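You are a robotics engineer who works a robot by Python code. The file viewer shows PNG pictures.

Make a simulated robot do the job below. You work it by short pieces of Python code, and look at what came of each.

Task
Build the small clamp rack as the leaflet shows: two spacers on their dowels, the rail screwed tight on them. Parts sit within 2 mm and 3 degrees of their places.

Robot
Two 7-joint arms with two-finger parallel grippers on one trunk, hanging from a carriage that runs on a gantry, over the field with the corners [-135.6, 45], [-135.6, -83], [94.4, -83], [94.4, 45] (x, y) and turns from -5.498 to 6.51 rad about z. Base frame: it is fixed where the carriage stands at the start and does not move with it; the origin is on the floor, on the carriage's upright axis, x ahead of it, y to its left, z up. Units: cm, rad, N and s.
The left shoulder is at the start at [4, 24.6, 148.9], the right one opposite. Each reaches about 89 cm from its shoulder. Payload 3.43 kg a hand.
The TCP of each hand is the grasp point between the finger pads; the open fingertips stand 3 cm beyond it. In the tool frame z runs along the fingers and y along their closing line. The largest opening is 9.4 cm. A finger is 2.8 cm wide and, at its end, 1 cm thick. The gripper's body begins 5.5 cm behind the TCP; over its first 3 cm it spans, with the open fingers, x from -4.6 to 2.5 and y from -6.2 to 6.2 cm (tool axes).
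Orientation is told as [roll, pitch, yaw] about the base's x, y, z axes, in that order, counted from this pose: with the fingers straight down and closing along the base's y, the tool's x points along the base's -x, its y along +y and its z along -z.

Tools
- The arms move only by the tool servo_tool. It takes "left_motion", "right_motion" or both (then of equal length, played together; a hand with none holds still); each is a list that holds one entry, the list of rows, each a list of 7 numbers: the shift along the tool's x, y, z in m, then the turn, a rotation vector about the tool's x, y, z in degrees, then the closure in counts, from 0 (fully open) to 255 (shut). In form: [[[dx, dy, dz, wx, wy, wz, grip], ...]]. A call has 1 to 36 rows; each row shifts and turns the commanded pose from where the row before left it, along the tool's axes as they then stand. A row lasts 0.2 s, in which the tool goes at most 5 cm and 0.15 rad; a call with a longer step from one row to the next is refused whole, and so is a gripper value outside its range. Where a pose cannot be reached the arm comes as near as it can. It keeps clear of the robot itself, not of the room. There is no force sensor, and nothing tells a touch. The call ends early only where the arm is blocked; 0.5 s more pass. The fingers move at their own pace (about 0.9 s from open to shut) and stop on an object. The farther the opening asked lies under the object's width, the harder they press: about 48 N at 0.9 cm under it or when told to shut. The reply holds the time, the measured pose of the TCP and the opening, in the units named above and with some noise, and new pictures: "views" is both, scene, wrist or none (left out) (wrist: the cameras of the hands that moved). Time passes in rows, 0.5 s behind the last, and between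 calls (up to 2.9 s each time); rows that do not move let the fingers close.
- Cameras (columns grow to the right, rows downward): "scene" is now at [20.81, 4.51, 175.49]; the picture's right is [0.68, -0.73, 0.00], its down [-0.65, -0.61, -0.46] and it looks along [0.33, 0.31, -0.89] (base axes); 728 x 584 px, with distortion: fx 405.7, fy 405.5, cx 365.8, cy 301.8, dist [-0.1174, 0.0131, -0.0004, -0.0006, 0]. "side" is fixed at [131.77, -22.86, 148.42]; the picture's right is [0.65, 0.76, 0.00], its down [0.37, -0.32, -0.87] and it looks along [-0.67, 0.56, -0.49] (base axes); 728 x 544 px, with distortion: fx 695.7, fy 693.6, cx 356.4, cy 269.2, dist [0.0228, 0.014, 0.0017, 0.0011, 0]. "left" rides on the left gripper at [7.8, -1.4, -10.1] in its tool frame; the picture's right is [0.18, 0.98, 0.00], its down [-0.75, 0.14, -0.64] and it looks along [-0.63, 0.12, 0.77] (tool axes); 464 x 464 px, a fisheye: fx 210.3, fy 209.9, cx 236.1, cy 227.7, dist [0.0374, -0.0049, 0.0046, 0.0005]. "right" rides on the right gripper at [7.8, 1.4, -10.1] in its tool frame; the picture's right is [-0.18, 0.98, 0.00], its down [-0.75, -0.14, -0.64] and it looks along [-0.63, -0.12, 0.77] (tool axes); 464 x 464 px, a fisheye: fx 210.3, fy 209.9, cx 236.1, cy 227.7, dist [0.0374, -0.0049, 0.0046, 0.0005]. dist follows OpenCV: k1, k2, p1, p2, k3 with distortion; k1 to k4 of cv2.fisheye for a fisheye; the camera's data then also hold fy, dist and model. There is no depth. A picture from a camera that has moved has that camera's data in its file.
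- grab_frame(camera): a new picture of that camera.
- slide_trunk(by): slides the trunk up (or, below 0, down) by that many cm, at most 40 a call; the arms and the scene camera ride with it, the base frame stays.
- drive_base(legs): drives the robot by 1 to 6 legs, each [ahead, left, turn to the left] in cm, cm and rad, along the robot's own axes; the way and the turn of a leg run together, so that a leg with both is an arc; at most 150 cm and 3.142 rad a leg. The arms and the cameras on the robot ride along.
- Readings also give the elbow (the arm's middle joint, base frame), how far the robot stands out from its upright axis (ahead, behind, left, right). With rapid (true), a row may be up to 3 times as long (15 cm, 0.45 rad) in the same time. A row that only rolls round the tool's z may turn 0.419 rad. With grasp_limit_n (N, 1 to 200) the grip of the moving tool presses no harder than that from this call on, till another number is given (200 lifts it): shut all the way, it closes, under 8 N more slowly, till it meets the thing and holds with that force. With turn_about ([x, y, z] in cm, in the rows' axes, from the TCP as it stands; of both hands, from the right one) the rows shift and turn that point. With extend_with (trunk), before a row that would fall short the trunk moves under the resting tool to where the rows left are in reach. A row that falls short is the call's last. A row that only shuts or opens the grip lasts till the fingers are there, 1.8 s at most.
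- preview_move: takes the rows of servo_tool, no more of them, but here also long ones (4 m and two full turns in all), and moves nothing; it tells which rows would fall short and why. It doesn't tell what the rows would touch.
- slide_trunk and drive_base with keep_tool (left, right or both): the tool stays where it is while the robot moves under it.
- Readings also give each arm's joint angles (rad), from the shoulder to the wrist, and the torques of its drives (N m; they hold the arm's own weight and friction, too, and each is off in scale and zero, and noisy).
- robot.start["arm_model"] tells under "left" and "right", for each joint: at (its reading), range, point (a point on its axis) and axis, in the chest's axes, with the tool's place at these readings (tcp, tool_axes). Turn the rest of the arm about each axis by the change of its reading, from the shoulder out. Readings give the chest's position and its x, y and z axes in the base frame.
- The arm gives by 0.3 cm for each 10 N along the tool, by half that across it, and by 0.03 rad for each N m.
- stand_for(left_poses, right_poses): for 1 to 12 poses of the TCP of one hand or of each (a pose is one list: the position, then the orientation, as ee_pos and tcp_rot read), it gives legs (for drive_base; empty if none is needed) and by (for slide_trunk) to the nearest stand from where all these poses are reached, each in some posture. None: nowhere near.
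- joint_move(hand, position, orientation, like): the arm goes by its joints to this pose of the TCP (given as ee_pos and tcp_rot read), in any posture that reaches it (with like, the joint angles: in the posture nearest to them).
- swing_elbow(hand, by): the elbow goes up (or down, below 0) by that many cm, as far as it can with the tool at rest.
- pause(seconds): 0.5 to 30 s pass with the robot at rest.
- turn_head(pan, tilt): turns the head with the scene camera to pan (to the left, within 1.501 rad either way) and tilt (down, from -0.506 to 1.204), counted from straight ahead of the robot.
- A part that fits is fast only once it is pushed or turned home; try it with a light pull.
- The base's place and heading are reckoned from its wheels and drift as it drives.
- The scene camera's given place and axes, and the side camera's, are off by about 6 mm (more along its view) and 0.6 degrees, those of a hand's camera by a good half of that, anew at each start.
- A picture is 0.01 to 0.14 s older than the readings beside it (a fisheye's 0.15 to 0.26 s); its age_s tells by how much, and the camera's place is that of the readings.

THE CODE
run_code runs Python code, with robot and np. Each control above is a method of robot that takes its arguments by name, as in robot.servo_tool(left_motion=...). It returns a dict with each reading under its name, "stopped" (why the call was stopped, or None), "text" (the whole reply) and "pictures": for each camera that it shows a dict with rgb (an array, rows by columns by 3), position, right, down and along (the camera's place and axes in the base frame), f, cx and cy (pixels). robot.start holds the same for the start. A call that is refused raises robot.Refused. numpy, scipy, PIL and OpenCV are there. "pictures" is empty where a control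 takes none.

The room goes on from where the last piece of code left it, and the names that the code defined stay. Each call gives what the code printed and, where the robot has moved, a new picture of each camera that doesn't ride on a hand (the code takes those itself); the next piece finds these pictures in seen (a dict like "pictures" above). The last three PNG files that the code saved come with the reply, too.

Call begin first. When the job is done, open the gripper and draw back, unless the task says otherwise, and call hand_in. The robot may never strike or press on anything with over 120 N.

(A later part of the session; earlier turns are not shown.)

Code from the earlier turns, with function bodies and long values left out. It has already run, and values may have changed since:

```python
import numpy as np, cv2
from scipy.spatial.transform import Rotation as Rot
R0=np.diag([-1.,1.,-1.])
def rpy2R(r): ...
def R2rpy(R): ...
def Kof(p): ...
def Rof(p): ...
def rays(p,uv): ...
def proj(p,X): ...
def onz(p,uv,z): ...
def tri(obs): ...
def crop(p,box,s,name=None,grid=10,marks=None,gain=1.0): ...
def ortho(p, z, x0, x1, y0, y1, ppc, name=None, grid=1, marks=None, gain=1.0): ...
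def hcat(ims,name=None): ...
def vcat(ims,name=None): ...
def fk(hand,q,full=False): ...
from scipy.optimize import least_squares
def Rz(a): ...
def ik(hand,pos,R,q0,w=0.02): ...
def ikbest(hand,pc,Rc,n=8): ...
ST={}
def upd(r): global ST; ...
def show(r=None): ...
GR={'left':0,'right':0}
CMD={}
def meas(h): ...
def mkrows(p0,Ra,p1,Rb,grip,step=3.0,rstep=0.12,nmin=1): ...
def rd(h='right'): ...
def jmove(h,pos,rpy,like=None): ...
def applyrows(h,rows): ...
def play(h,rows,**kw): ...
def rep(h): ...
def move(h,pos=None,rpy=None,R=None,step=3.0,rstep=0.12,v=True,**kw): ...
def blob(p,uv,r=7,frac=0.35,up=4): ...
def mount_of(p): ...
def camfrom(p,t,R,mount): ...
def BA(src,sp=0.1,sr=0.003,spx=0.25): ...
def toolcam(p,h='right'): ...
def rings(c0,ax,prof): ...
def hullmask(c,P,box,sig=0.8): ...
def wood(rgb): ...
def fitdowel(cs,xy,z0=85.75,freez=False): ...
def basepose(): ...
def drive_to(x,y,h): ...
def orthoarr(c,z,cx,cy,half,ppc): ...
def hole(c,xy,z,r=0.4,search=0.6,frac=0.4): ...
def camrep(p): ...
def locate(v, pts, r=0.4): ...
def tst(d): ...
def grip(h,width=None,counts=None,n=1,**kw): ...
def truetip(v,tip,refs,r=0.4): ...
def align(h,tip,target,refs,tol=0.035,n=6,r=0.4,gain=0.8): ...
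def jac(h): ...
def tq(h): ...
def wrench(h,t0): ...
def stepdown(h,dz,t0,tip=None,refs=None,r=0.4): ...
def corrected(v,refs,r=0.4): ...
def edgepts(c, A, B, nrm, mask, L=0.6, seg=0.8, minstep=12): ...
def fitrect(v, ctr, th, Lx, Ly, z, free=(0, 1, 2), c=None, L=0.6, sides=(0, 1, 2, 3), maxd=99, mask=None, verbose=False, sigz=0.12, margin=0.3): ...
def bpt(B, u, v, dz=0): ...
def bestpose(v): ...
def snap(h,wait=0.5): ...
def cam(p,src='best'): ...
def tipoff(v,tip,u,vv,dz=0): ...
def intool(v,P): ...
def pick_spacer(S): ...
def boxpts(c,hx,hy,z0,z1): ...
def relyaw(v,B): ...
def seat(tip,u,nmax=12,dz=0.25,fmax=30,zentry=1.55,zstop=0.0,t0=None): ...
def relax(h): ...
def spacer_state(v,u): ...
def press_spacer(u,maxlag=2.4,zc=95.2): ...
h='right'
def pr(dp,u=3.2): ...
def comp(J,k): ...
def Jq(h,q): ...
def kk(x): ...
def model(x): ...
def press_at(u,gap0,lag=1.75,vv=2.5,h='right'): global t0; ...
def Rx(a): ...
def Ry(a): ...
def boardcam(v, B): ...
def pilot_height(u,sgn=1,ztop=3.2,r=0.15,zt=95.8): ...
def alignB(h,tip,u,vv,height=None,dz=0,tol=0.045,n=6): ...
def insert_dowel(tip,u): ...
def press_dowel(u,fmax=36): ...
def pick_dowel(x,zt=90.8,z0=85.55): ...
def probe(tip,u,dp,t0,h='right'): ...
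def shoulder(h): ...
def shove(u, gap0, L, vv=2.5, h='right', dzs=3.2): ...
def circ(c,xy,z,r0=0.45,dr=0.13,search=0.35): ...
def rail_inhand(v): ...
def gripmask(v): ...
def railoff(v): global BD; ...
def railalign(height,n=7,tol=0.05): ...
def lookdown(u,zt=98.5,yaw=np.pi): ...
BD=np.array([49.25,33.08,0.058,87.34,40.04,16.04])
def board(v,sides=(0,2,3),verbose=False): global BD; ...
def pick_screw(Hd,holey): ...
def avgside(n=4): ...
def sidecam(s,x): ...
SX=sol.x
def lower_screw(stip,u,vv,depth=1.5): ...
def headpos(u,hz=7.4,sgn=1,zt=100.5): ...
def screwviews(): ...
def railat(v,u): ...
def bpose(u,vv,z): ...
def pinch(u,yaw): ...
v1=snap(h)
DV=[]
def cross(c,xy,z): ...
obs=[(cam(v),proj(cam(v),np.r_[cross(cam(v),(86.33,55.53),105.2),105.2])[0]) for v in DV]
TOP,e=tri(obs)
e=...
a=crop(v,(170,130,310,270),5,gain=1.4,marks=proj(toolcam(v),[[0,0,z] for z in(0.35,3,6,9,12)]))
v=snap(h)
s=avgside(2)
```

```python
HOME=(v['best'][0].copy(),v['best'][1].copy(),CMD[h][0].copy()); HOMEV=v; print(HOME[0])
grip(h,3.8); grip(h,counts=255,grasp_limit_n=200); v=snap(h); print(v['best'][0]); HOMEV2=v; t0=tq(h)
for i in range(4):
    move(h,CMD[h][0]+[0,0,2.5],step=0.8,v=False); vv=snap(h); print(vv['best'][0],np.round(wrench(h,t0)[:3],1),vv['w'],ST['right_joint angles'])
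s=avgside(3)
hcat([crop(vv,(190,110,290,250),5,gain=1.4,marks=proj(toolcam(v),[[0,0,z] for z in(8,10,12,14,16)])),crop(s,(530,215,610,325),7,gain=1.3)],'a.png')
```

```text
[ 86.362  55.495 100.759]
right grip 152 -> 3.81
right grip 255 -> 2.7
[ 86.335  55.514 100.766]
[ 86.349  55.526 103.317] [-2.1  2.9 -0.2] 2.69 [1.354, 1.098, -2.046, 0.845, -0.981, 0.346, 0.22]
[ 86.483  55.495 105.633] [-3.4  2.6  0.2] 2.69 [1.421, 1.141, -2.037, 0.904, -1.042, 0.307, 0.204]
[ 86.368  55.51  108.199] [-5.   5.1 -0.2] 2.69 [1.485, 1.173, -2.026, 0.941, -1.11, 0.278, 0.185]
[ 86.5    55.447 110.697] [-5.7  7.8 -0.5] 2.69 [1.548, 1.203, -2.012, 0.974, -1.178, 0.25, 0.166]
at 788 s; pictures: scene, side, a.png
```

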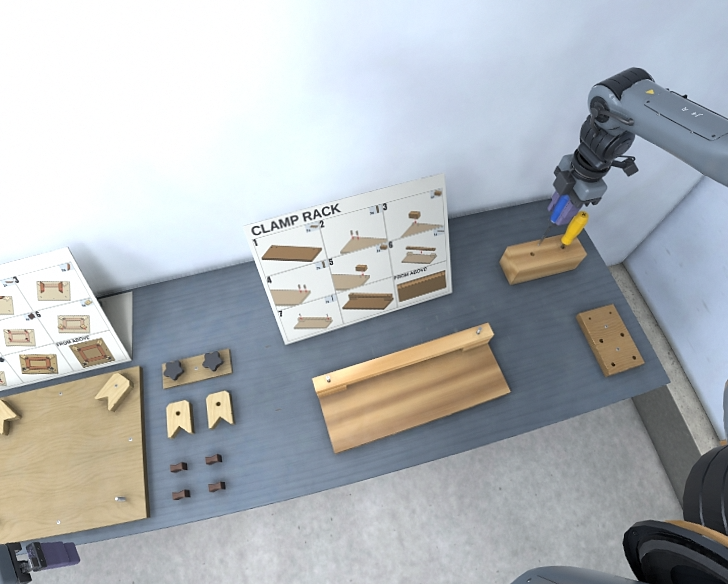

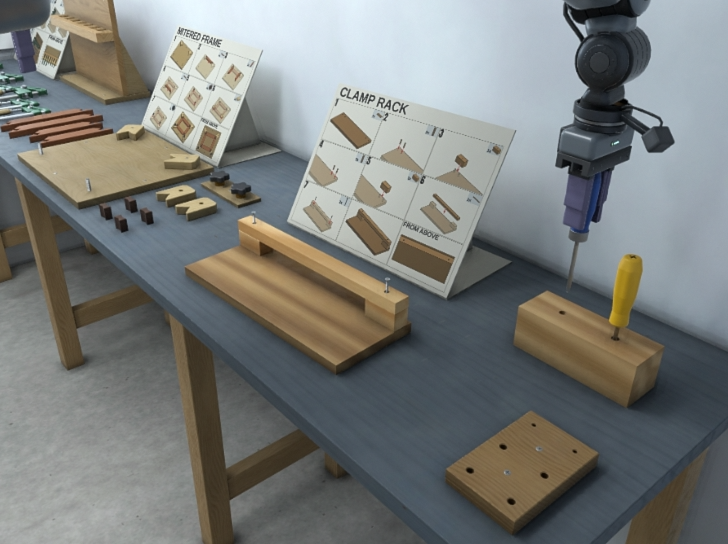

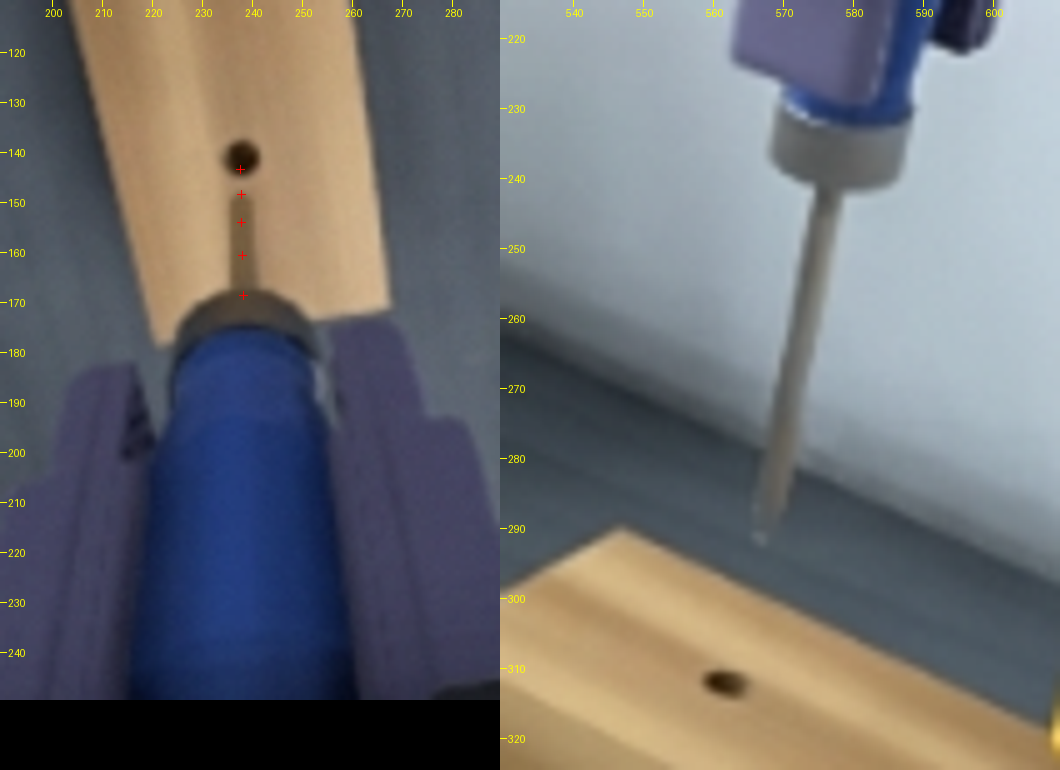

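```python
move(h,[86,42,112],v=False); move(h,[100,28,111],v=False)
TV=[]; ims=[]
for yaw in(np.pi/2,np.pi,1.5*np.pi,1.9*np.pi):
    move(h,[102.5,22.5,109],[0,0,yaw],v=False); v=snap(h); s=avgside(); c=sidecam(s,SX); TV.append((v,c))
    t,R=v['best']; uv=proj(c,[t+R@[0,0,z] for z in(8,12,14,15)]); m=uv[1]
    ims.append(crop(s,(m[0]-18,m[1]-38,m[0]+18,m[1]+28),12,marks=uv,grid=5,gain=1.3)); print(uv[2],ST['right_joint angles'])
hcat(ims,'a.png')
```

```text
[509.174 473.458] [1.655, 2.199, -1.997, 1.573, -1.213, -0.051, 1.285]
[508.362 474.265] [1.332, 2.129, -1.946, 1.621, -0.99, 0.096, -0.157]
[507.803 473.011] [0.984, 2.082, -1.847, 1.66, -0.754, 0.213, -1.604]
[506.857 472.983] [0.71, 2.049, -1.761, 1.677, -0.564, 0.269, -2.752]
at 806 s; pictures: scene, side, a.png
```

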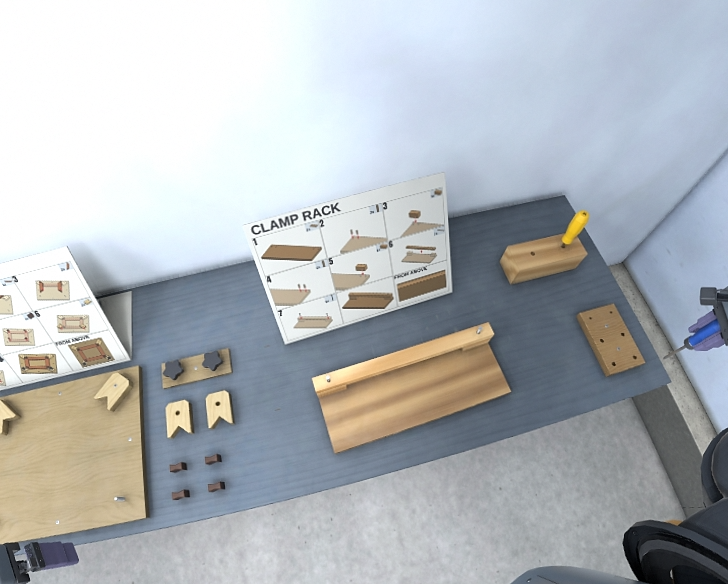

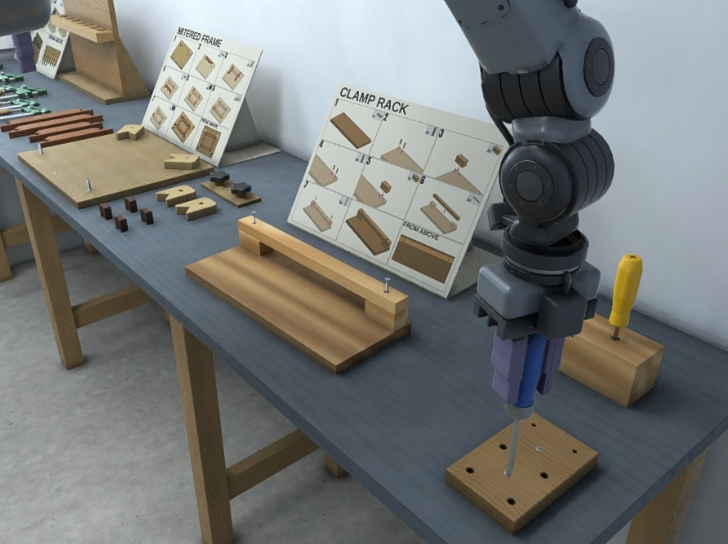

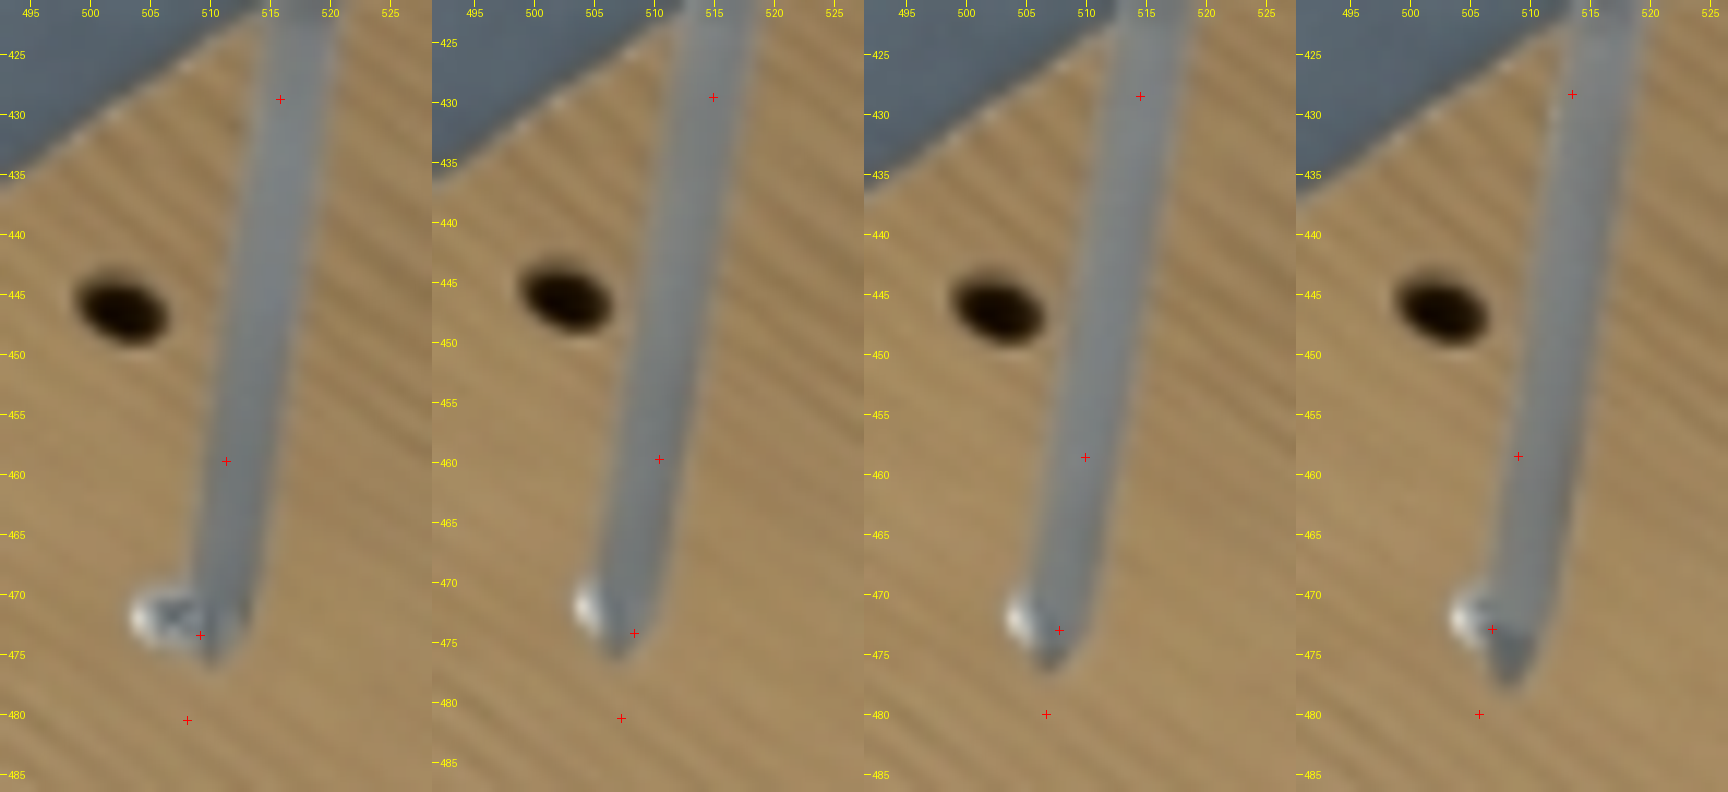

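```python
px=[(510.2,476.4),(507.2,476.3),(507.0,476.5),(508.3,478.0)]
for src in('best','cmd'):
    def f(x):
        o=[(proj(c,v[src][0]+v[src][1]@x[:3]+x[3:])[0]-np.array(p))/1.0 for (v,c),p in zip(TV,px)]
        return np.r_[np.ravel(o),x[3:]/0.1]
    s_=least_squares(f,[0,0,14.4,0,0,0]); print(src,s_.x,np.round(s_.fun[:8],1))
ims=[crop(v,(225,135,251,175),16,grid=5,marks=proj(toolcam(v),[[0,0,z] for z in(10,12,14,14.45)]),gain=1.3) for v,c in TV]
hcat(ims,'a.png')
```

```text
best [-0.172 -0.011 14.447  0.048  0.031 -0.   ] [ 0.2 -0.4 -0.   0.2 -0.3  0.6 -0.5 -0.5]
cmd [-0.138 -0.073 14.526  0.01   0.006  0.   ] [-0.5  0.2  0.5 -0.6 -0.2  0.5  0.1 -0.1]
at 806 s; pictures: a.png
```

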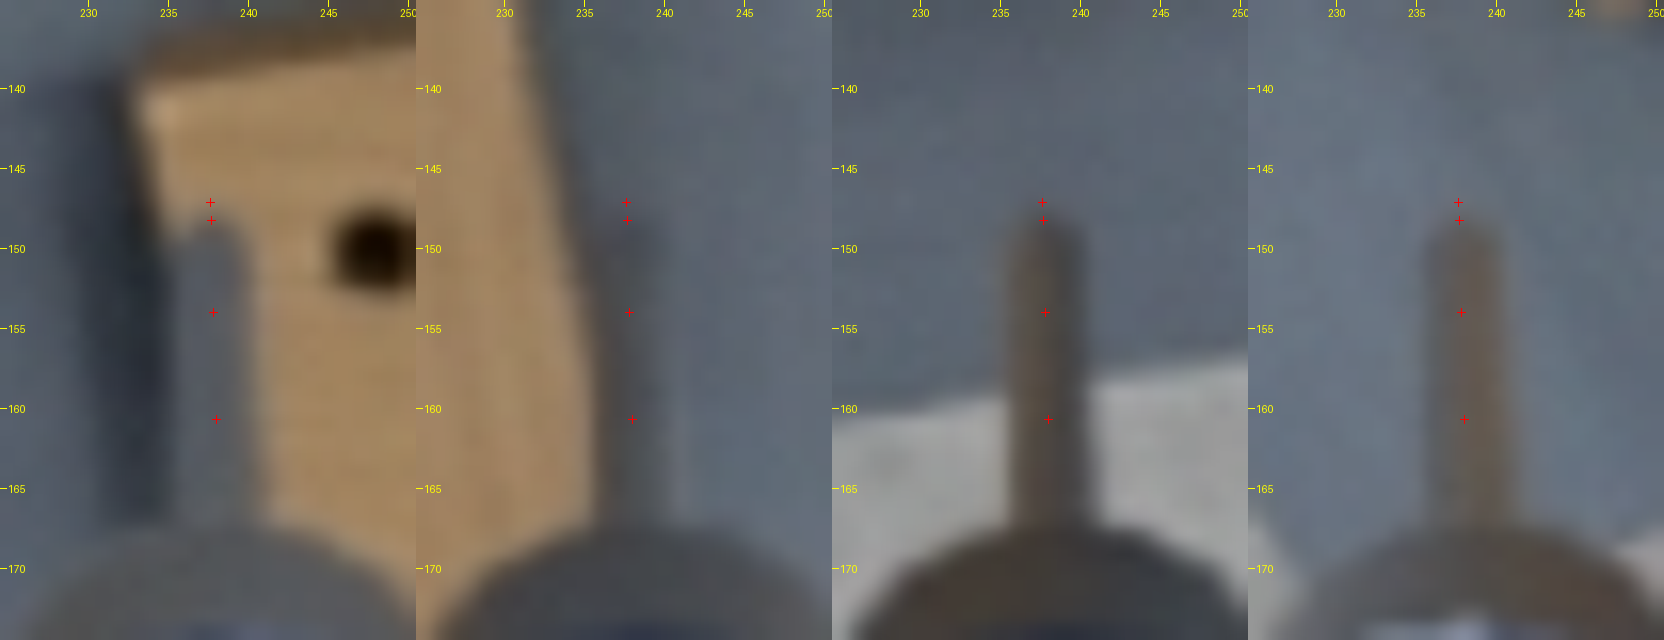

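```python
DT=np.array([-0.17,0.0,14.47]); DA=np.array([-0.009,0,1.0]); DA/=np.linalg.norm(DA)
RT=Rot.align_vectors([[0,0,1.0]],[DA])[0].as_matrix()
def dpose(tipW,phi):
    R=Rz(phi)@R0@RT; return np.asarray(tipW,float)-R@DT,R
DS={}
def rows_to(poses,grip_):
    p,R=CMD[h]; rows=[]
    for p1,R1 in poses:
        rows.append([float(x) for x in R.T@(p1-p)/100]+[float(x) for x in np.degrees(Rot.from_matrix(R.T@R1).as_rotvec())]+[int(grip_)]); p,R=p1,R1
    return rows
def dmove(tipW=None,phi=None,step=1.0,rstep=0.14):
    t0_,f0=DS['tip'],DS['phi']; t1=t0_ if tipW is None else np.array(tipW,float); f1=f0 if phi is None else phi
    n=max(1,int(np.ceil(np.linalg.norm(t1-t0_)/step)),int(np.ceil(abs(f1-f0)/rstep)))
    r=play(h,rows_to([dpose(t0_+(t1-t0_)*(i+1)/n,f0+(f1-f0)*(i+1)/n) for i in range(n)],GR[h]))
    DS['tip'],DS['phi']=t1,f1; return r
def dstart(tipW,phi):
    p,R=dpose(tipW,phi); move(h,p,R=R); DS['tip'],DS['phi']=np.array(tipW,float),phi
HELD=[np.vstack([rings([0,0,0],[0,0,1],[(0,1.8),(6.5,1.5)])]),rings([-0.1,0,0],[0,0,1],[(6,0.6),(14.6,0.6)])]
move(h,[90,28,113],v=False); move(h,[70,36,114],[0,0,1.9*np.pi],v=False)
PH0=2*np.pi+0.25
dstart(bpose(36.76,2.4,97.0),PH0); v=snap(h); B=board(v,verbose=True); c=boardcam(v,B); print(B)
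print(tipoff(v,DT,36.76,2.4,7.5)[0])
s=avgside(); cs=sidecam(s,SX)
hcat([ortho(c,7.5,35.3,38.3,-4,-1,200,grid=0.5,gain=1.3,marks=[(36.76,-2.36)]),crop(s,(372,250,402,300),12,grid=5,gain=1.3,marks=proj(cs,[v['best'][0]+v['best'][1]@DT,bpt(B,36.78,2.4,7.5)]))],'a.png')
```

```text
r cmd [ 65.337  39.836 111.471] err [-0.207 -0.006 -0.111] [-0.002 -0.002  0.007] q [0.815, 1.361, -1.056, 2.005, -1.417, -0.218, -2.463] w 2.69 cz 148.39
   n [15, 0, 0, 28] mad 0.007
[48.965 33.174  0.058 87.34  40.04  16.04 ]
[-0.141 -0.028  2.023]
at 811 s; pictures: scene, side, a.png
```

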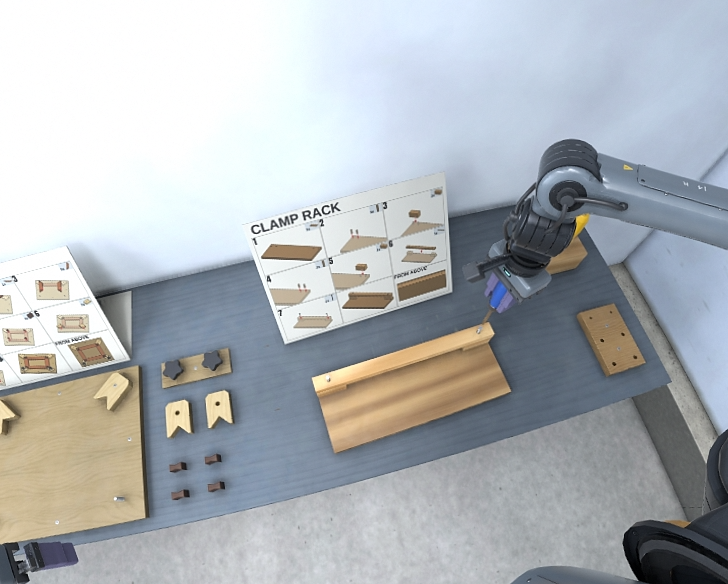

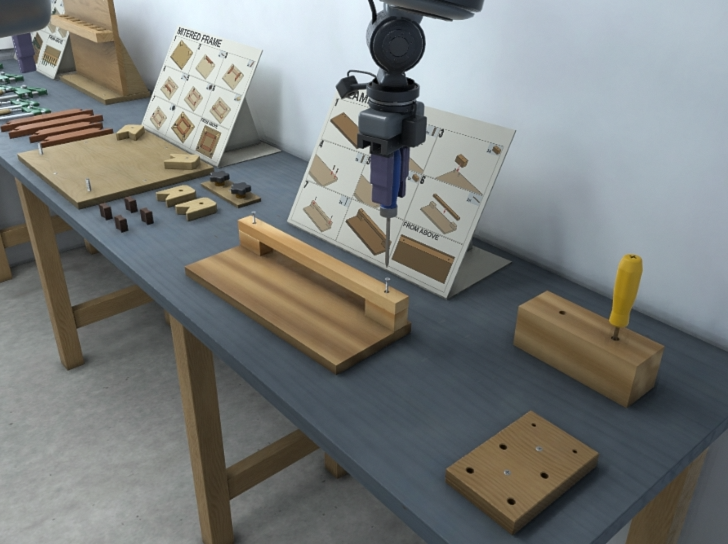

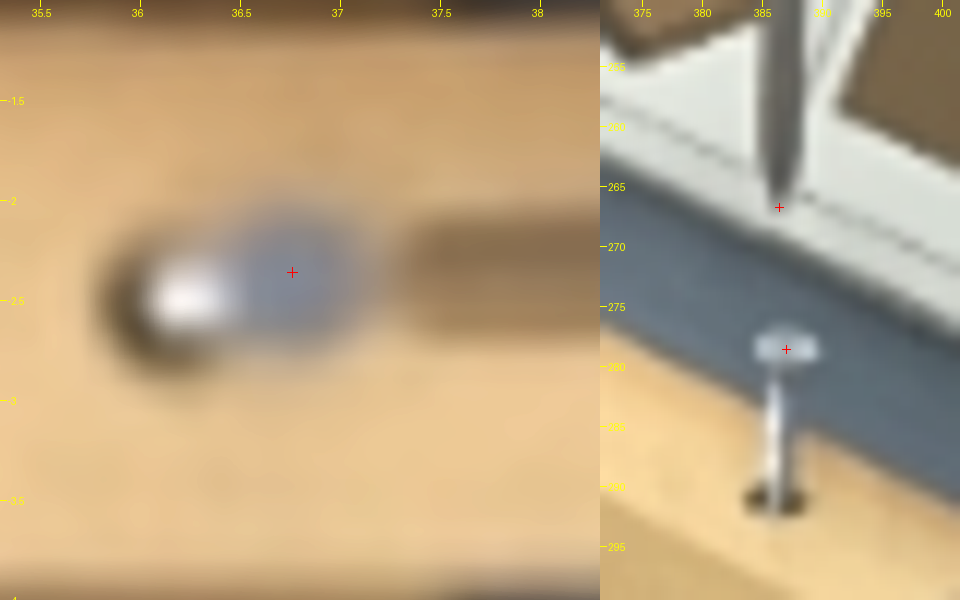

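```python
dmove(DS['tip']+[0,0,1.0])
r=upd(robot.slide_trunk(by=4.5)); print(r['stopped'],r['chest position'],r['right_ee_pos'],r['trunk travel left (down, up)'])
def chestpose(p,R):
    C=np.array(ST['chest axes']).T; return C.T@(np.asarray(p)-np.array(ST['chest position'])),C.T@R
for nm,tipW in(('R',bpose(36.76,2.4,94.6)),('L',bpose(3.2,2.5,94.6))):
    for ph in(2*np.pi+0.25,np.pi,1.4):
        q0=np.array([1.1,1.1,-1.6,1.8,-1.2,-0.3,3.9-ph]); q,e,m=ik('right',*chestpose(*dpose(tipW,ph)),q0); print(nm,round(ph,2),q,round(e,3),round(m,2))
p,R=dpose(bpose(36.76,2.4,98.0),PH0); q,e,m=ik('right',*chestpose(p,R),np.array([1.1,1.1,-1.6,1.8,-1.2,-0.3,-2.5]))
jmove(h,p,R2rpy(R),q); DS['tip']=bpose(36.76,2.4,98.0); rep(h)
```

```text
None [37.88, -8.03, 152.93] [65.21, 39.62, 116.81] [-76.1, 2.0]
R 6.53 [ 1.193  1.322 -1.704  1.9   -1.115 -0.235 -2.516] 0.001 0.35
R 3.14 [ 1.152  1.315 -1.652  1.899 -1.143 -0.256  0.882] 0.001 0.32
R 1.4 [ 1.07   1.318 -1.554  1.891 -1.161 -0.251  2.608] 0.002 0.31
L 6.53 [ 1.496  0.357 -2.027  1.634 -1.085 -0.098 -1.776] 0.001 0.38
L 3.14 [ 1.489  0.348 -2.017  1.623 -1.11  -0.1    1.617] 0.001 0.36
L 1.4 [ 1.023  0.426 -1.339  1.473 -1.466 -0.455  3.002] 2.552 0.0
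r cmd [ 65.329  39.732 112.471] err [-0.069  0.158 -0.031] [-0.001  0.001  0.003] q [1.262, 1.361, -1.667, 1.969, -1.22, -0.202, -2.473] w 2.69 cz 152.47
at 814 s; pictures: scene, side
```

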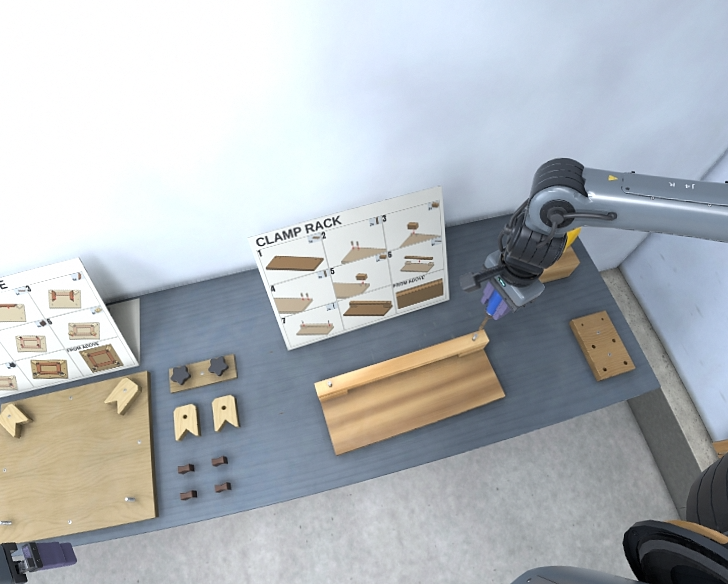

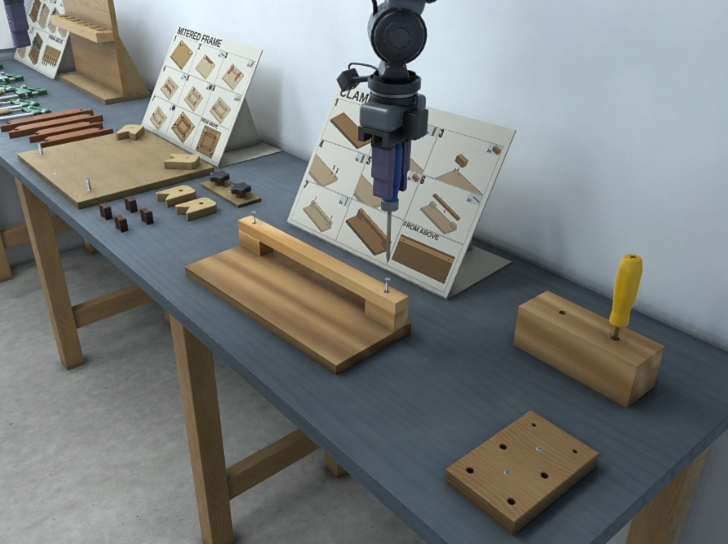

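```python
dmove(bpose(36.76,2.4,96.3))
def tipbest(v): return v['best'][0]+v['best'][1]@DT
for ph in list(PH0-np.arange(0,5)*1.178)+list(PH0-np.arange(3,-1,-1)*1.178):
    dmove(phi=ph); v=snap(h); d,B=tipoff(v,DT,36.76,2.4,7.5)
    print('%.2f'%ph,'vis',d,'read',tipbest(v)-DS['tip'],'q',v['q'],'t7',v['tq'][6])
```

```text
6.53 vis [-0.052 -0.128  1.51 ] read [-0.106 -0.111  0.05 ] q [ 1.229  1.344 -1.681  1.944 -1.178 -0.22  -2.489] t7 0.3
5.36 vis [ 0.035 -0.026  1.455] read [ 0.119  0.    -0.005] q [ 1.141  1.346 -1.595  1.939 -1.176 -0.246 -1.319] t7 0.28
4.18 vis [ 0.006 -0.089  1.367] read [ 0.066  0.064 -0.093] q [ 1.108  1.34  -1.559  1.936 -1.19  -0.258 -0.143] t7 0.31
3.00 vis [ 0.148 -0.088  1.475] read [ 0.087 -0.091  0.015] q [ 1.094  1.339 -1.539  1.936 -1.204 -0.258  1.037] t7 0.28
1.82 vis [-0.028 -0.064  1.556] read [ 0.033 -0.054  0.096] q [ 1.014  1.337 -1.442  1.929 -1.223 -0.253  2.208] t7 0.25
3.00 vis [0.04  0.039 1.388] read [ 0.046  0.18  -0.072] q [ 1.1    1.335 -1.536  1.932 -1.213 -0.253  1.04 ] t7 0.37
4.18 vis [ 0.021 -0.09   1.382] read [ 0.051  0.057 -0.078] q [ 1.115  1.335 -1.567  1.93  -1.19  -0.257 -0.138] t7 0.37
5.36 vis [0.144 0.057 1.416] read [ 0.109  0.063 -0.044] q [ 1.115  1.34  -1.571  1.934 -1.176 -0.255 -1.325] t7 0.37
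6.53 vis [0.035 0.029 1.388] read [ 0.041  0.154 -0.072] q [ 1.213  1.34  -1.674  1.934 -1.166 -0.227 -2.491] t7 0.35
at 837 s; pictures: scene, side
```

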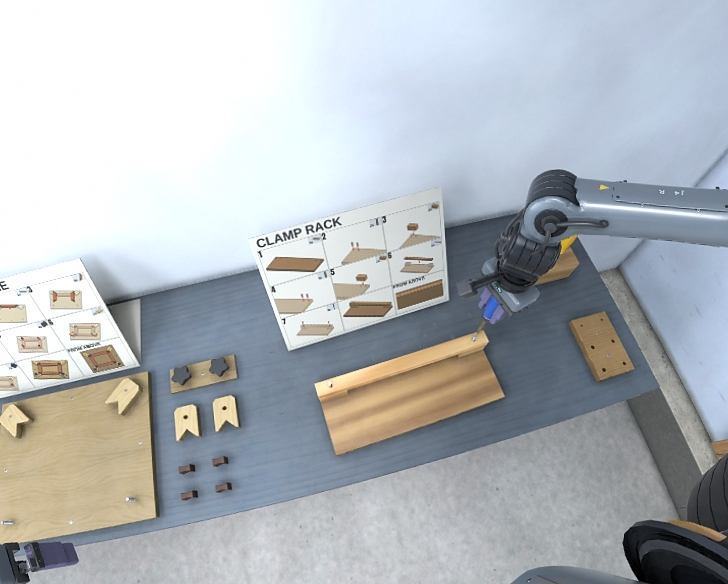

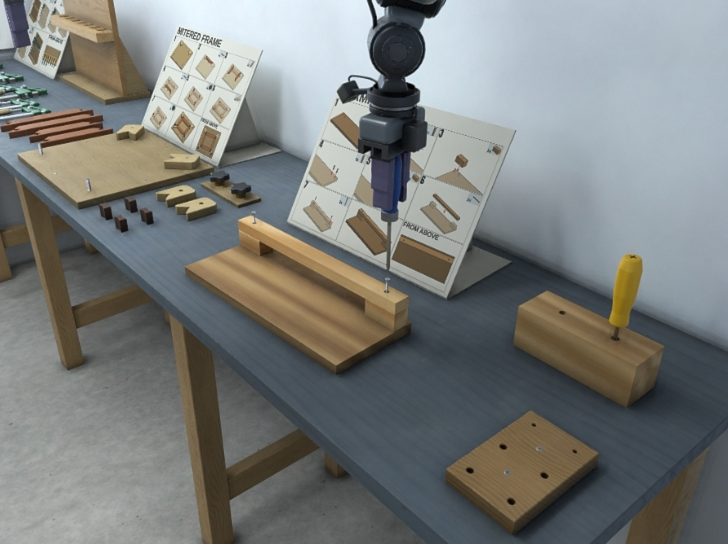

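```python
def dalign(u,vv,hz,height,tol=0.05,n=6):
    for i in range(n):
        v=snap(h); d,B=tipoff(v,DT,u,vv,hz); print('  off',d)
        ez=d[2]-height; e=np.hypot(*d[:2])
        if e<tol and abs(ez)<0.15: break
        if i<n-1: dmove(DS['tip']-np.r_[d[:2]*(0.5 if e<0.12 else 0.8),ez if abs(ez)>0.1 else 0])
    return v,d
def sidecrop(u,sc=10,n=2):
    s=avgside(n); cs=sidecam(s,SX); m=proj(cs,bpt(BD,u,2.5,6.6))[0]
    return crop(s,(m[0]-10,m[1]-22,m[0]+10,m[1]+16),sc,grid=0,gain=1.2)
v,d=dalign(36.75,2.41,7.5,0.25); t0=tq(h); ims=[sidecrop(36.8)]
for i in range(5):
    dmove(DS['tip']-np.r_[0.4*d[:2] if d[2]>0.0 else [0,0],0.17]); v=snap(h); d,B=tipoff(v,DT,36.75,2.41,7.5); w=wrench(h,t0)
    lag=tipbest(v)[2]-DS['tip'][2]; print('off',d,'lag %.2f'%lag,'F',np.round(w[:3],1)); ims.append(sidecrop(36.8))
    if w[2]<-5: break
hcat(ims,'a.png')
```

```text
off [0.051 0.031 1.388]
  off [ 0.024 -0.047  0.291]
  off [ 0.026 -0.036  0.301]
off [ 0.008 -0.011  0.194] lag 0.04 F [ 0.1 -0.8  0.4]
off [-0.079 -0.006  0.007] lag 0.02 F [-1.2  0.7 -0.7]
off [-0.017 -0.018 -0.14 ] lag 0.05 F [ 0.8 -1.3 -1.1]
off [ 0.011  0.064 -0.205] lag 0.15 F [ 0.6 -0.9 -5.7]
at 844 s; pictures: scene, side, a.png
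```

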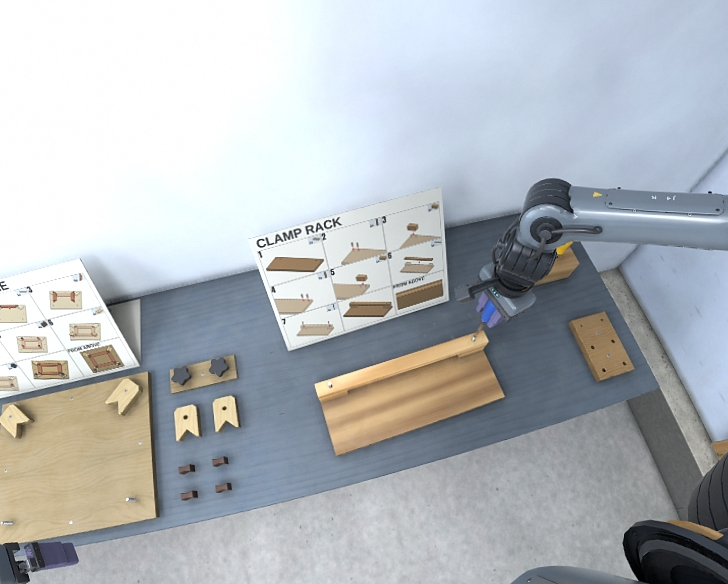

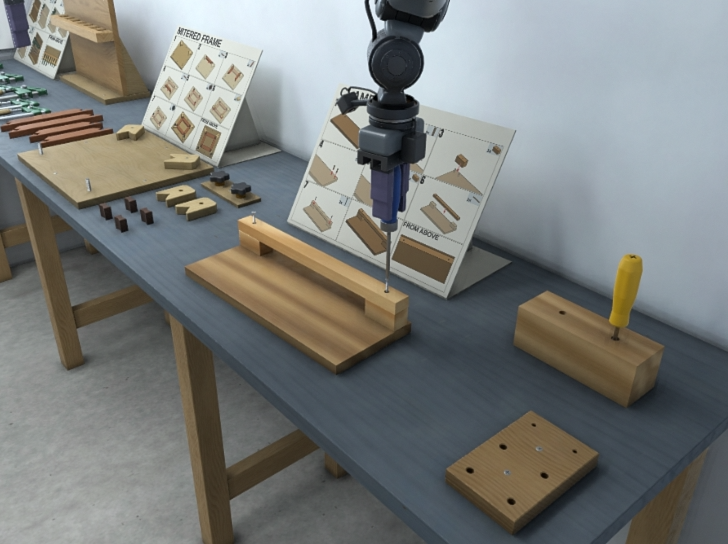

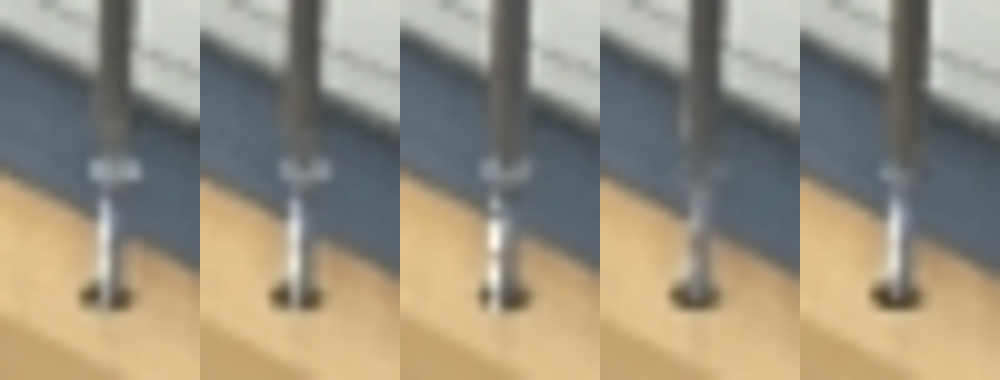

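```python
AX={}
def axis_of(u): return bpt(BD,u+0.02,2.52)
def dstate(u,tag=''):
    v=snap(h); d,B=tipoff(v,DT,u,2.5,0); T=tipbest(v); lag=T[2]-DS['tip'][2]; P=axis_of(u)
    AX[u]=P[:2] if u not in AX else 0.7*AX[u]+0.3*P[:2]
    R=v['best'][1]; ax=R@DA; dphi=Rot.from_matrix(R@v['cmd'][1].T).as_rotvec()[2]
    print(tag,'phi %.2f'%DS['phi'],'tip',d,'lag %.2f'%lag,'t7 %.2f'%(v['tq'][6]-0.32),'twist %.3f'%dphi,'tilt',np.round(ax[:2],3),'w',v['w'],'th %.3f'%B[2])
    return dict(v=v,z=T[2],d=d,lag=lag,t7=v['tq'][6]-0.32,twist=dphi,th=B[2])
def target(u,z,lag):
    P=np.r_[AX[u],0]; rad=(P-shoulder(h))*[1,1,0]; rad/=np.linalg.norm(rad)
    return P-0.3*max(lag,0)*rad+[0,0,z-lag]
st=dstate(36.8); dmove(target(36.8,st['z'],0.4)); st=dstate(36.8); ims=[sidecrop(36.8)]; Z=st['z']
for i in range(4):
    dmove(target(36.8,Z,0.42),DS['phi']-1.178); st=dstate(36.8); Z=0.5*Z+0.5*st['z'] if abs(Z-st['z'])<0.1 else st['z']; ims.append(sidecrop(36.8))
    if np.hypot(*st['d'][:2])>0.3: break
hcat(ims,'a.png')
```

```text
phi 6.53 tip [-0.052  0.163  7.29 ] lag 0.15 t7 0.03 twist -0.002 tilt [0.001 0.002] w 2.69 th 0.064
 phi 6.53 tip [-0.048  0.15   7.274] lag 0.38 t7 0.02 twist -0.004 tilt [0.    0.007] w 2.69 th 0.061
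 phi 5.36 tip [-0.005  0.     7.279] lag 0.42 t7 0.10 twist 0.007 tilt [-0.003  0.005] w 2.69 th 0.062
 phi 4.18 tip [-0.068 -0.028  7.229] lag 0.37 t7 0.10 twist 0.003 tilt [-0.001  0.002] w 2.69 th 0.057
 phi 3.00 tip [-0.022  0.007  7.151] lag 0.32 t7 0.11 twist 0.001 tilt [0.001 0.002] w 2.69 th 0.061
 phi 1.82 tip [ 0.023 -0.001  7.151] lag 0.42 t7 0.01 twist 0.001 tilt [0.002 0.003] w 2.69 th 0.064
at 856 s; pictures: scene, side, a.png
```

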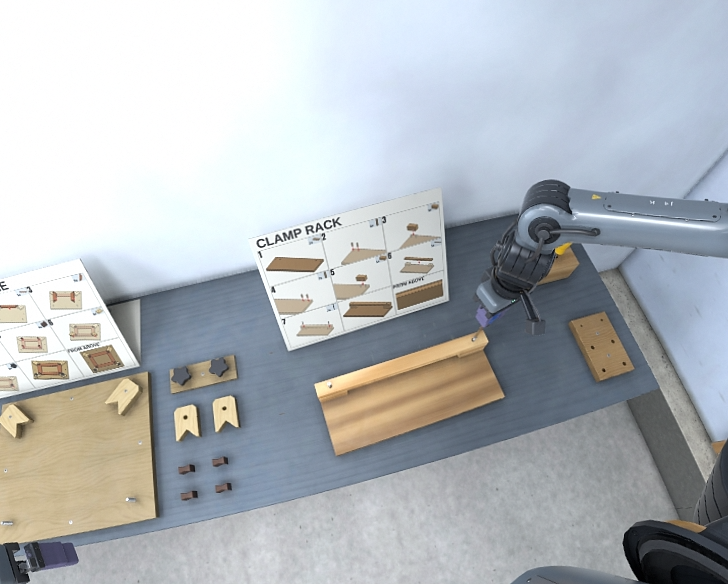

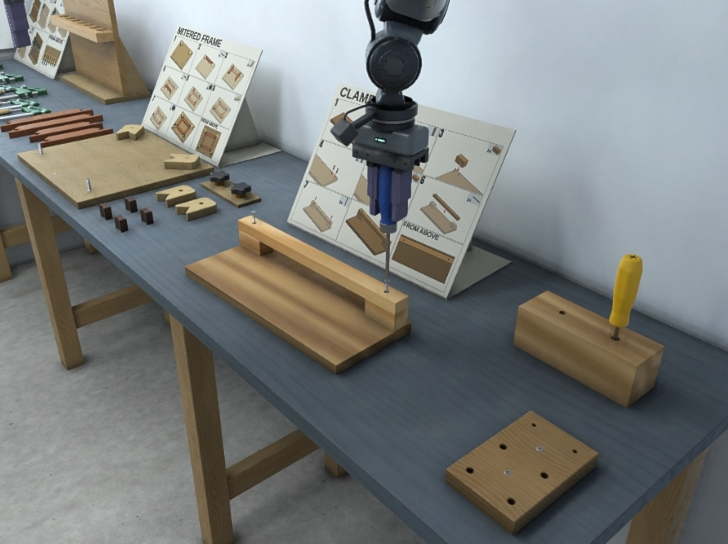

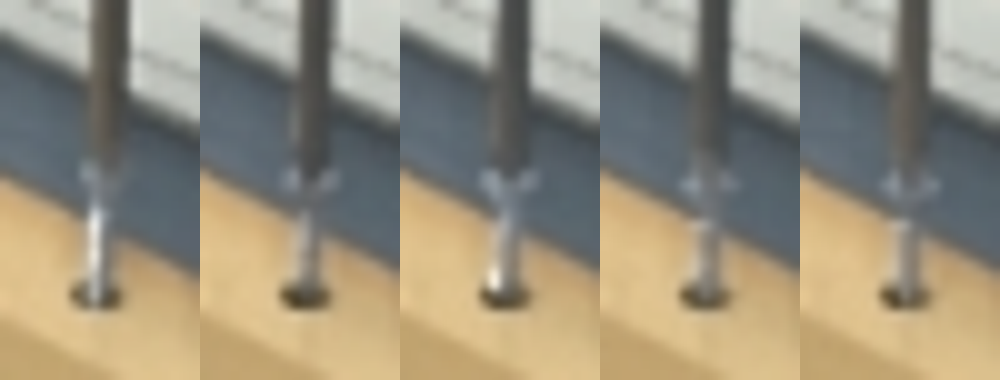

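```python
ims=[sidecrop(36.8)]
for i in range(4):
    dmove(target(36.8,Z,0.25),DS['phi']+1.178); st=dstate(36.8,'back'); ims.append(sidecrop(36.8))
for i in range(2):
    dmove(target(36.8,Z-0.06,0.45),DS['phi']-2.356); st=dstate(36.8,'fwd '); Z=st['z']; ims.append(sidecrop(36.8))
hcat(ims,'a.png')
```

```text
back phi 3.00 tip [-0.044 -0.016  7.126] lag 0.23 t7 0.01 twist 0.001 tilt [-0.001  0.003] w 2.69 th 0.061
back phi 4.18 tip [-0.08  -0.099  7.11 ] lag 0.21 t7 0.01 twist 0.002 tilt [-0.     0.002] w 2.66 th 0.058
back phi 5.36 tip [ 0.025 -0.044  7.138] lag 0.24 t7 0.01 twist 0.002 tilt [-0.001  0.001] w 2.66 th 0.062
back phi 6.53 tip [0.026 0.048 7.149] lag 0.25 t7 0.01 twist 0.001 tilt [0.001 0.003] w 2.66 th 0.061
fwd  phi 4.18 tip [-0.088 -0.088  7.031] lag 0.39 t7 0.10 twist 0.008 tilt [-0.002 -0.001] w 2.66 th 0.059
fwd  phi 1.82 tip [-0.015  0.021  6.937] lag 0.42 t7 0.13 twist 0.003 tilt [-0.003  0.   ] w 2.66 th 0.059
at 876 s; pictures: scene, side, a.png
```

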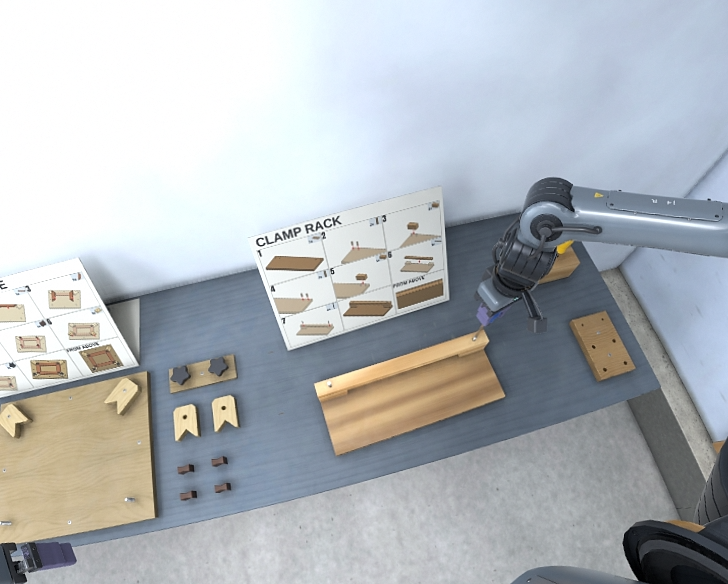

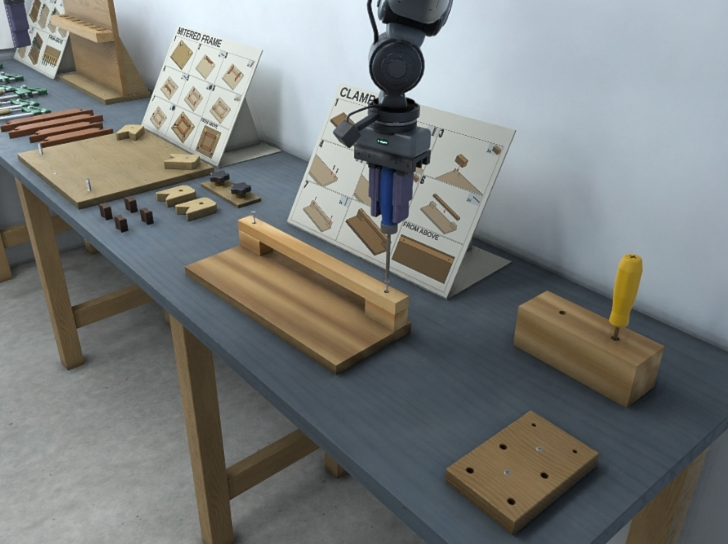

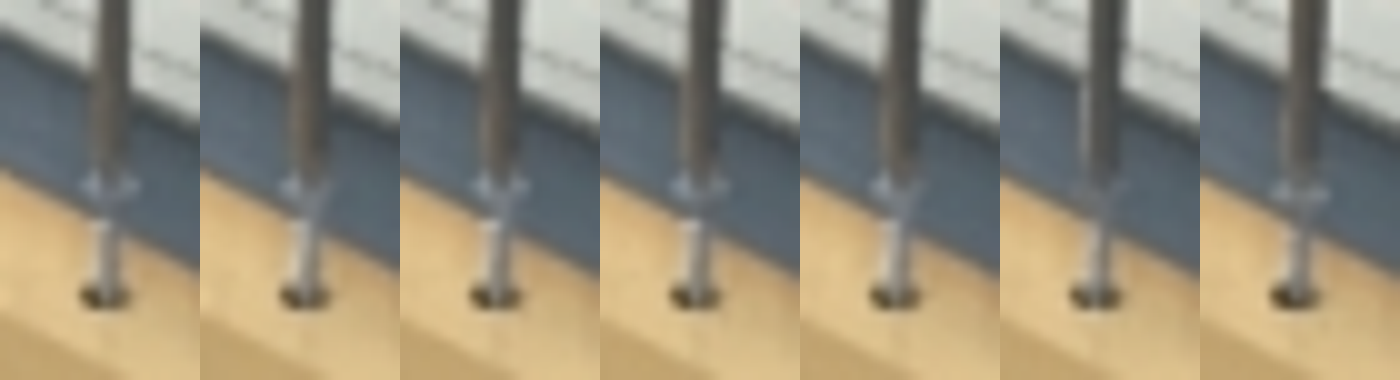

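```python
import inspect
def cycle(u,ph0,span=4.712,lag=0.45,blag=0.25,tag='',parts=2):
    global Z
    dmove(target(u,Z,blag),DS['phi'])
    dmove(target(u,Z,blag),ph0)
    st=dstate(u,tag+' back')
    dmove(target(u,Z,lag),ph0)
    for k in range(parts):
        dmove(target(u,Z-0.06,lag),DS['phi']-span/parts); st=dstate(u,tag+' fwd'); Z=st['z']
    return st
for i in range(3):
    st=cycle(36.8,PH0,tag='s%d'%(i+3))
from PIL import Image
Image.fromarray(st['v']['rgb']).resize((928,928),Image.LANCZOS).save('a.png')
```

```text
s3 back phi 6.53 tip [ 0.058 -0.04   6.822] lag 0.14 t7 -0.02 twist 0.002 tilt [-0.001 -0.002] w 2.66 th 0.059
s3 fwd phi 4.18 tip [-0.058 -0.069  6.786] lag 0.36 t7 0.06 twist 0.008 tilt [-0.002 -0.006] w 2.66 th 0.058
s3 fwd phi 1.82 tip [0.007 0.002 6.691] lag 0.41 t7 0.09 twist 0.008 tilt [-0.003 -0.007] w 2.65 th 0.063
s4 back phi 6.53 tip [0.043 0.025 6.621] lag 0.18 t7 0.04 twist 0.004 tilt [ 0.001 -0.009] w 2.63 th 0.062
s4 fwd phi 4.18 tip [-0.045 -0.094  6.584] lag 0.40 t7 0.09 twist 0.008 tilt [-0.006 -0.011] w 2.63 th 0.059
s4 fwd phi 1.82 tip [-0.007  0.026  6.551] lag 0.48 t7 0.12 twist 0.012 tilt [-0.005 -0.003] w 2.63 th 0.065
s5 back phi 6.53 tip [-0.001 -0.008  6.482] lag 0.18 t7 -0.02 twist 0.003 tilt [ 0.    -0.001] w 2.63 th 0.059
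s5 fwd phi 4.18 tip [-0.041 -0.104  6.403] lag 0.36 t7 0.13 twist 0.010 tilt [-0.004 -0.01 ] w 2.63 th 0.060
s5 fwd phi 1.82 tip [-0.009  0.017  6.398] lag 0.51 t7 0.19 twist 0.014 tilt [-0.007 -0.005] w 2.63 th 0.063
at 927 s; pictures: scene, side, a.png
```

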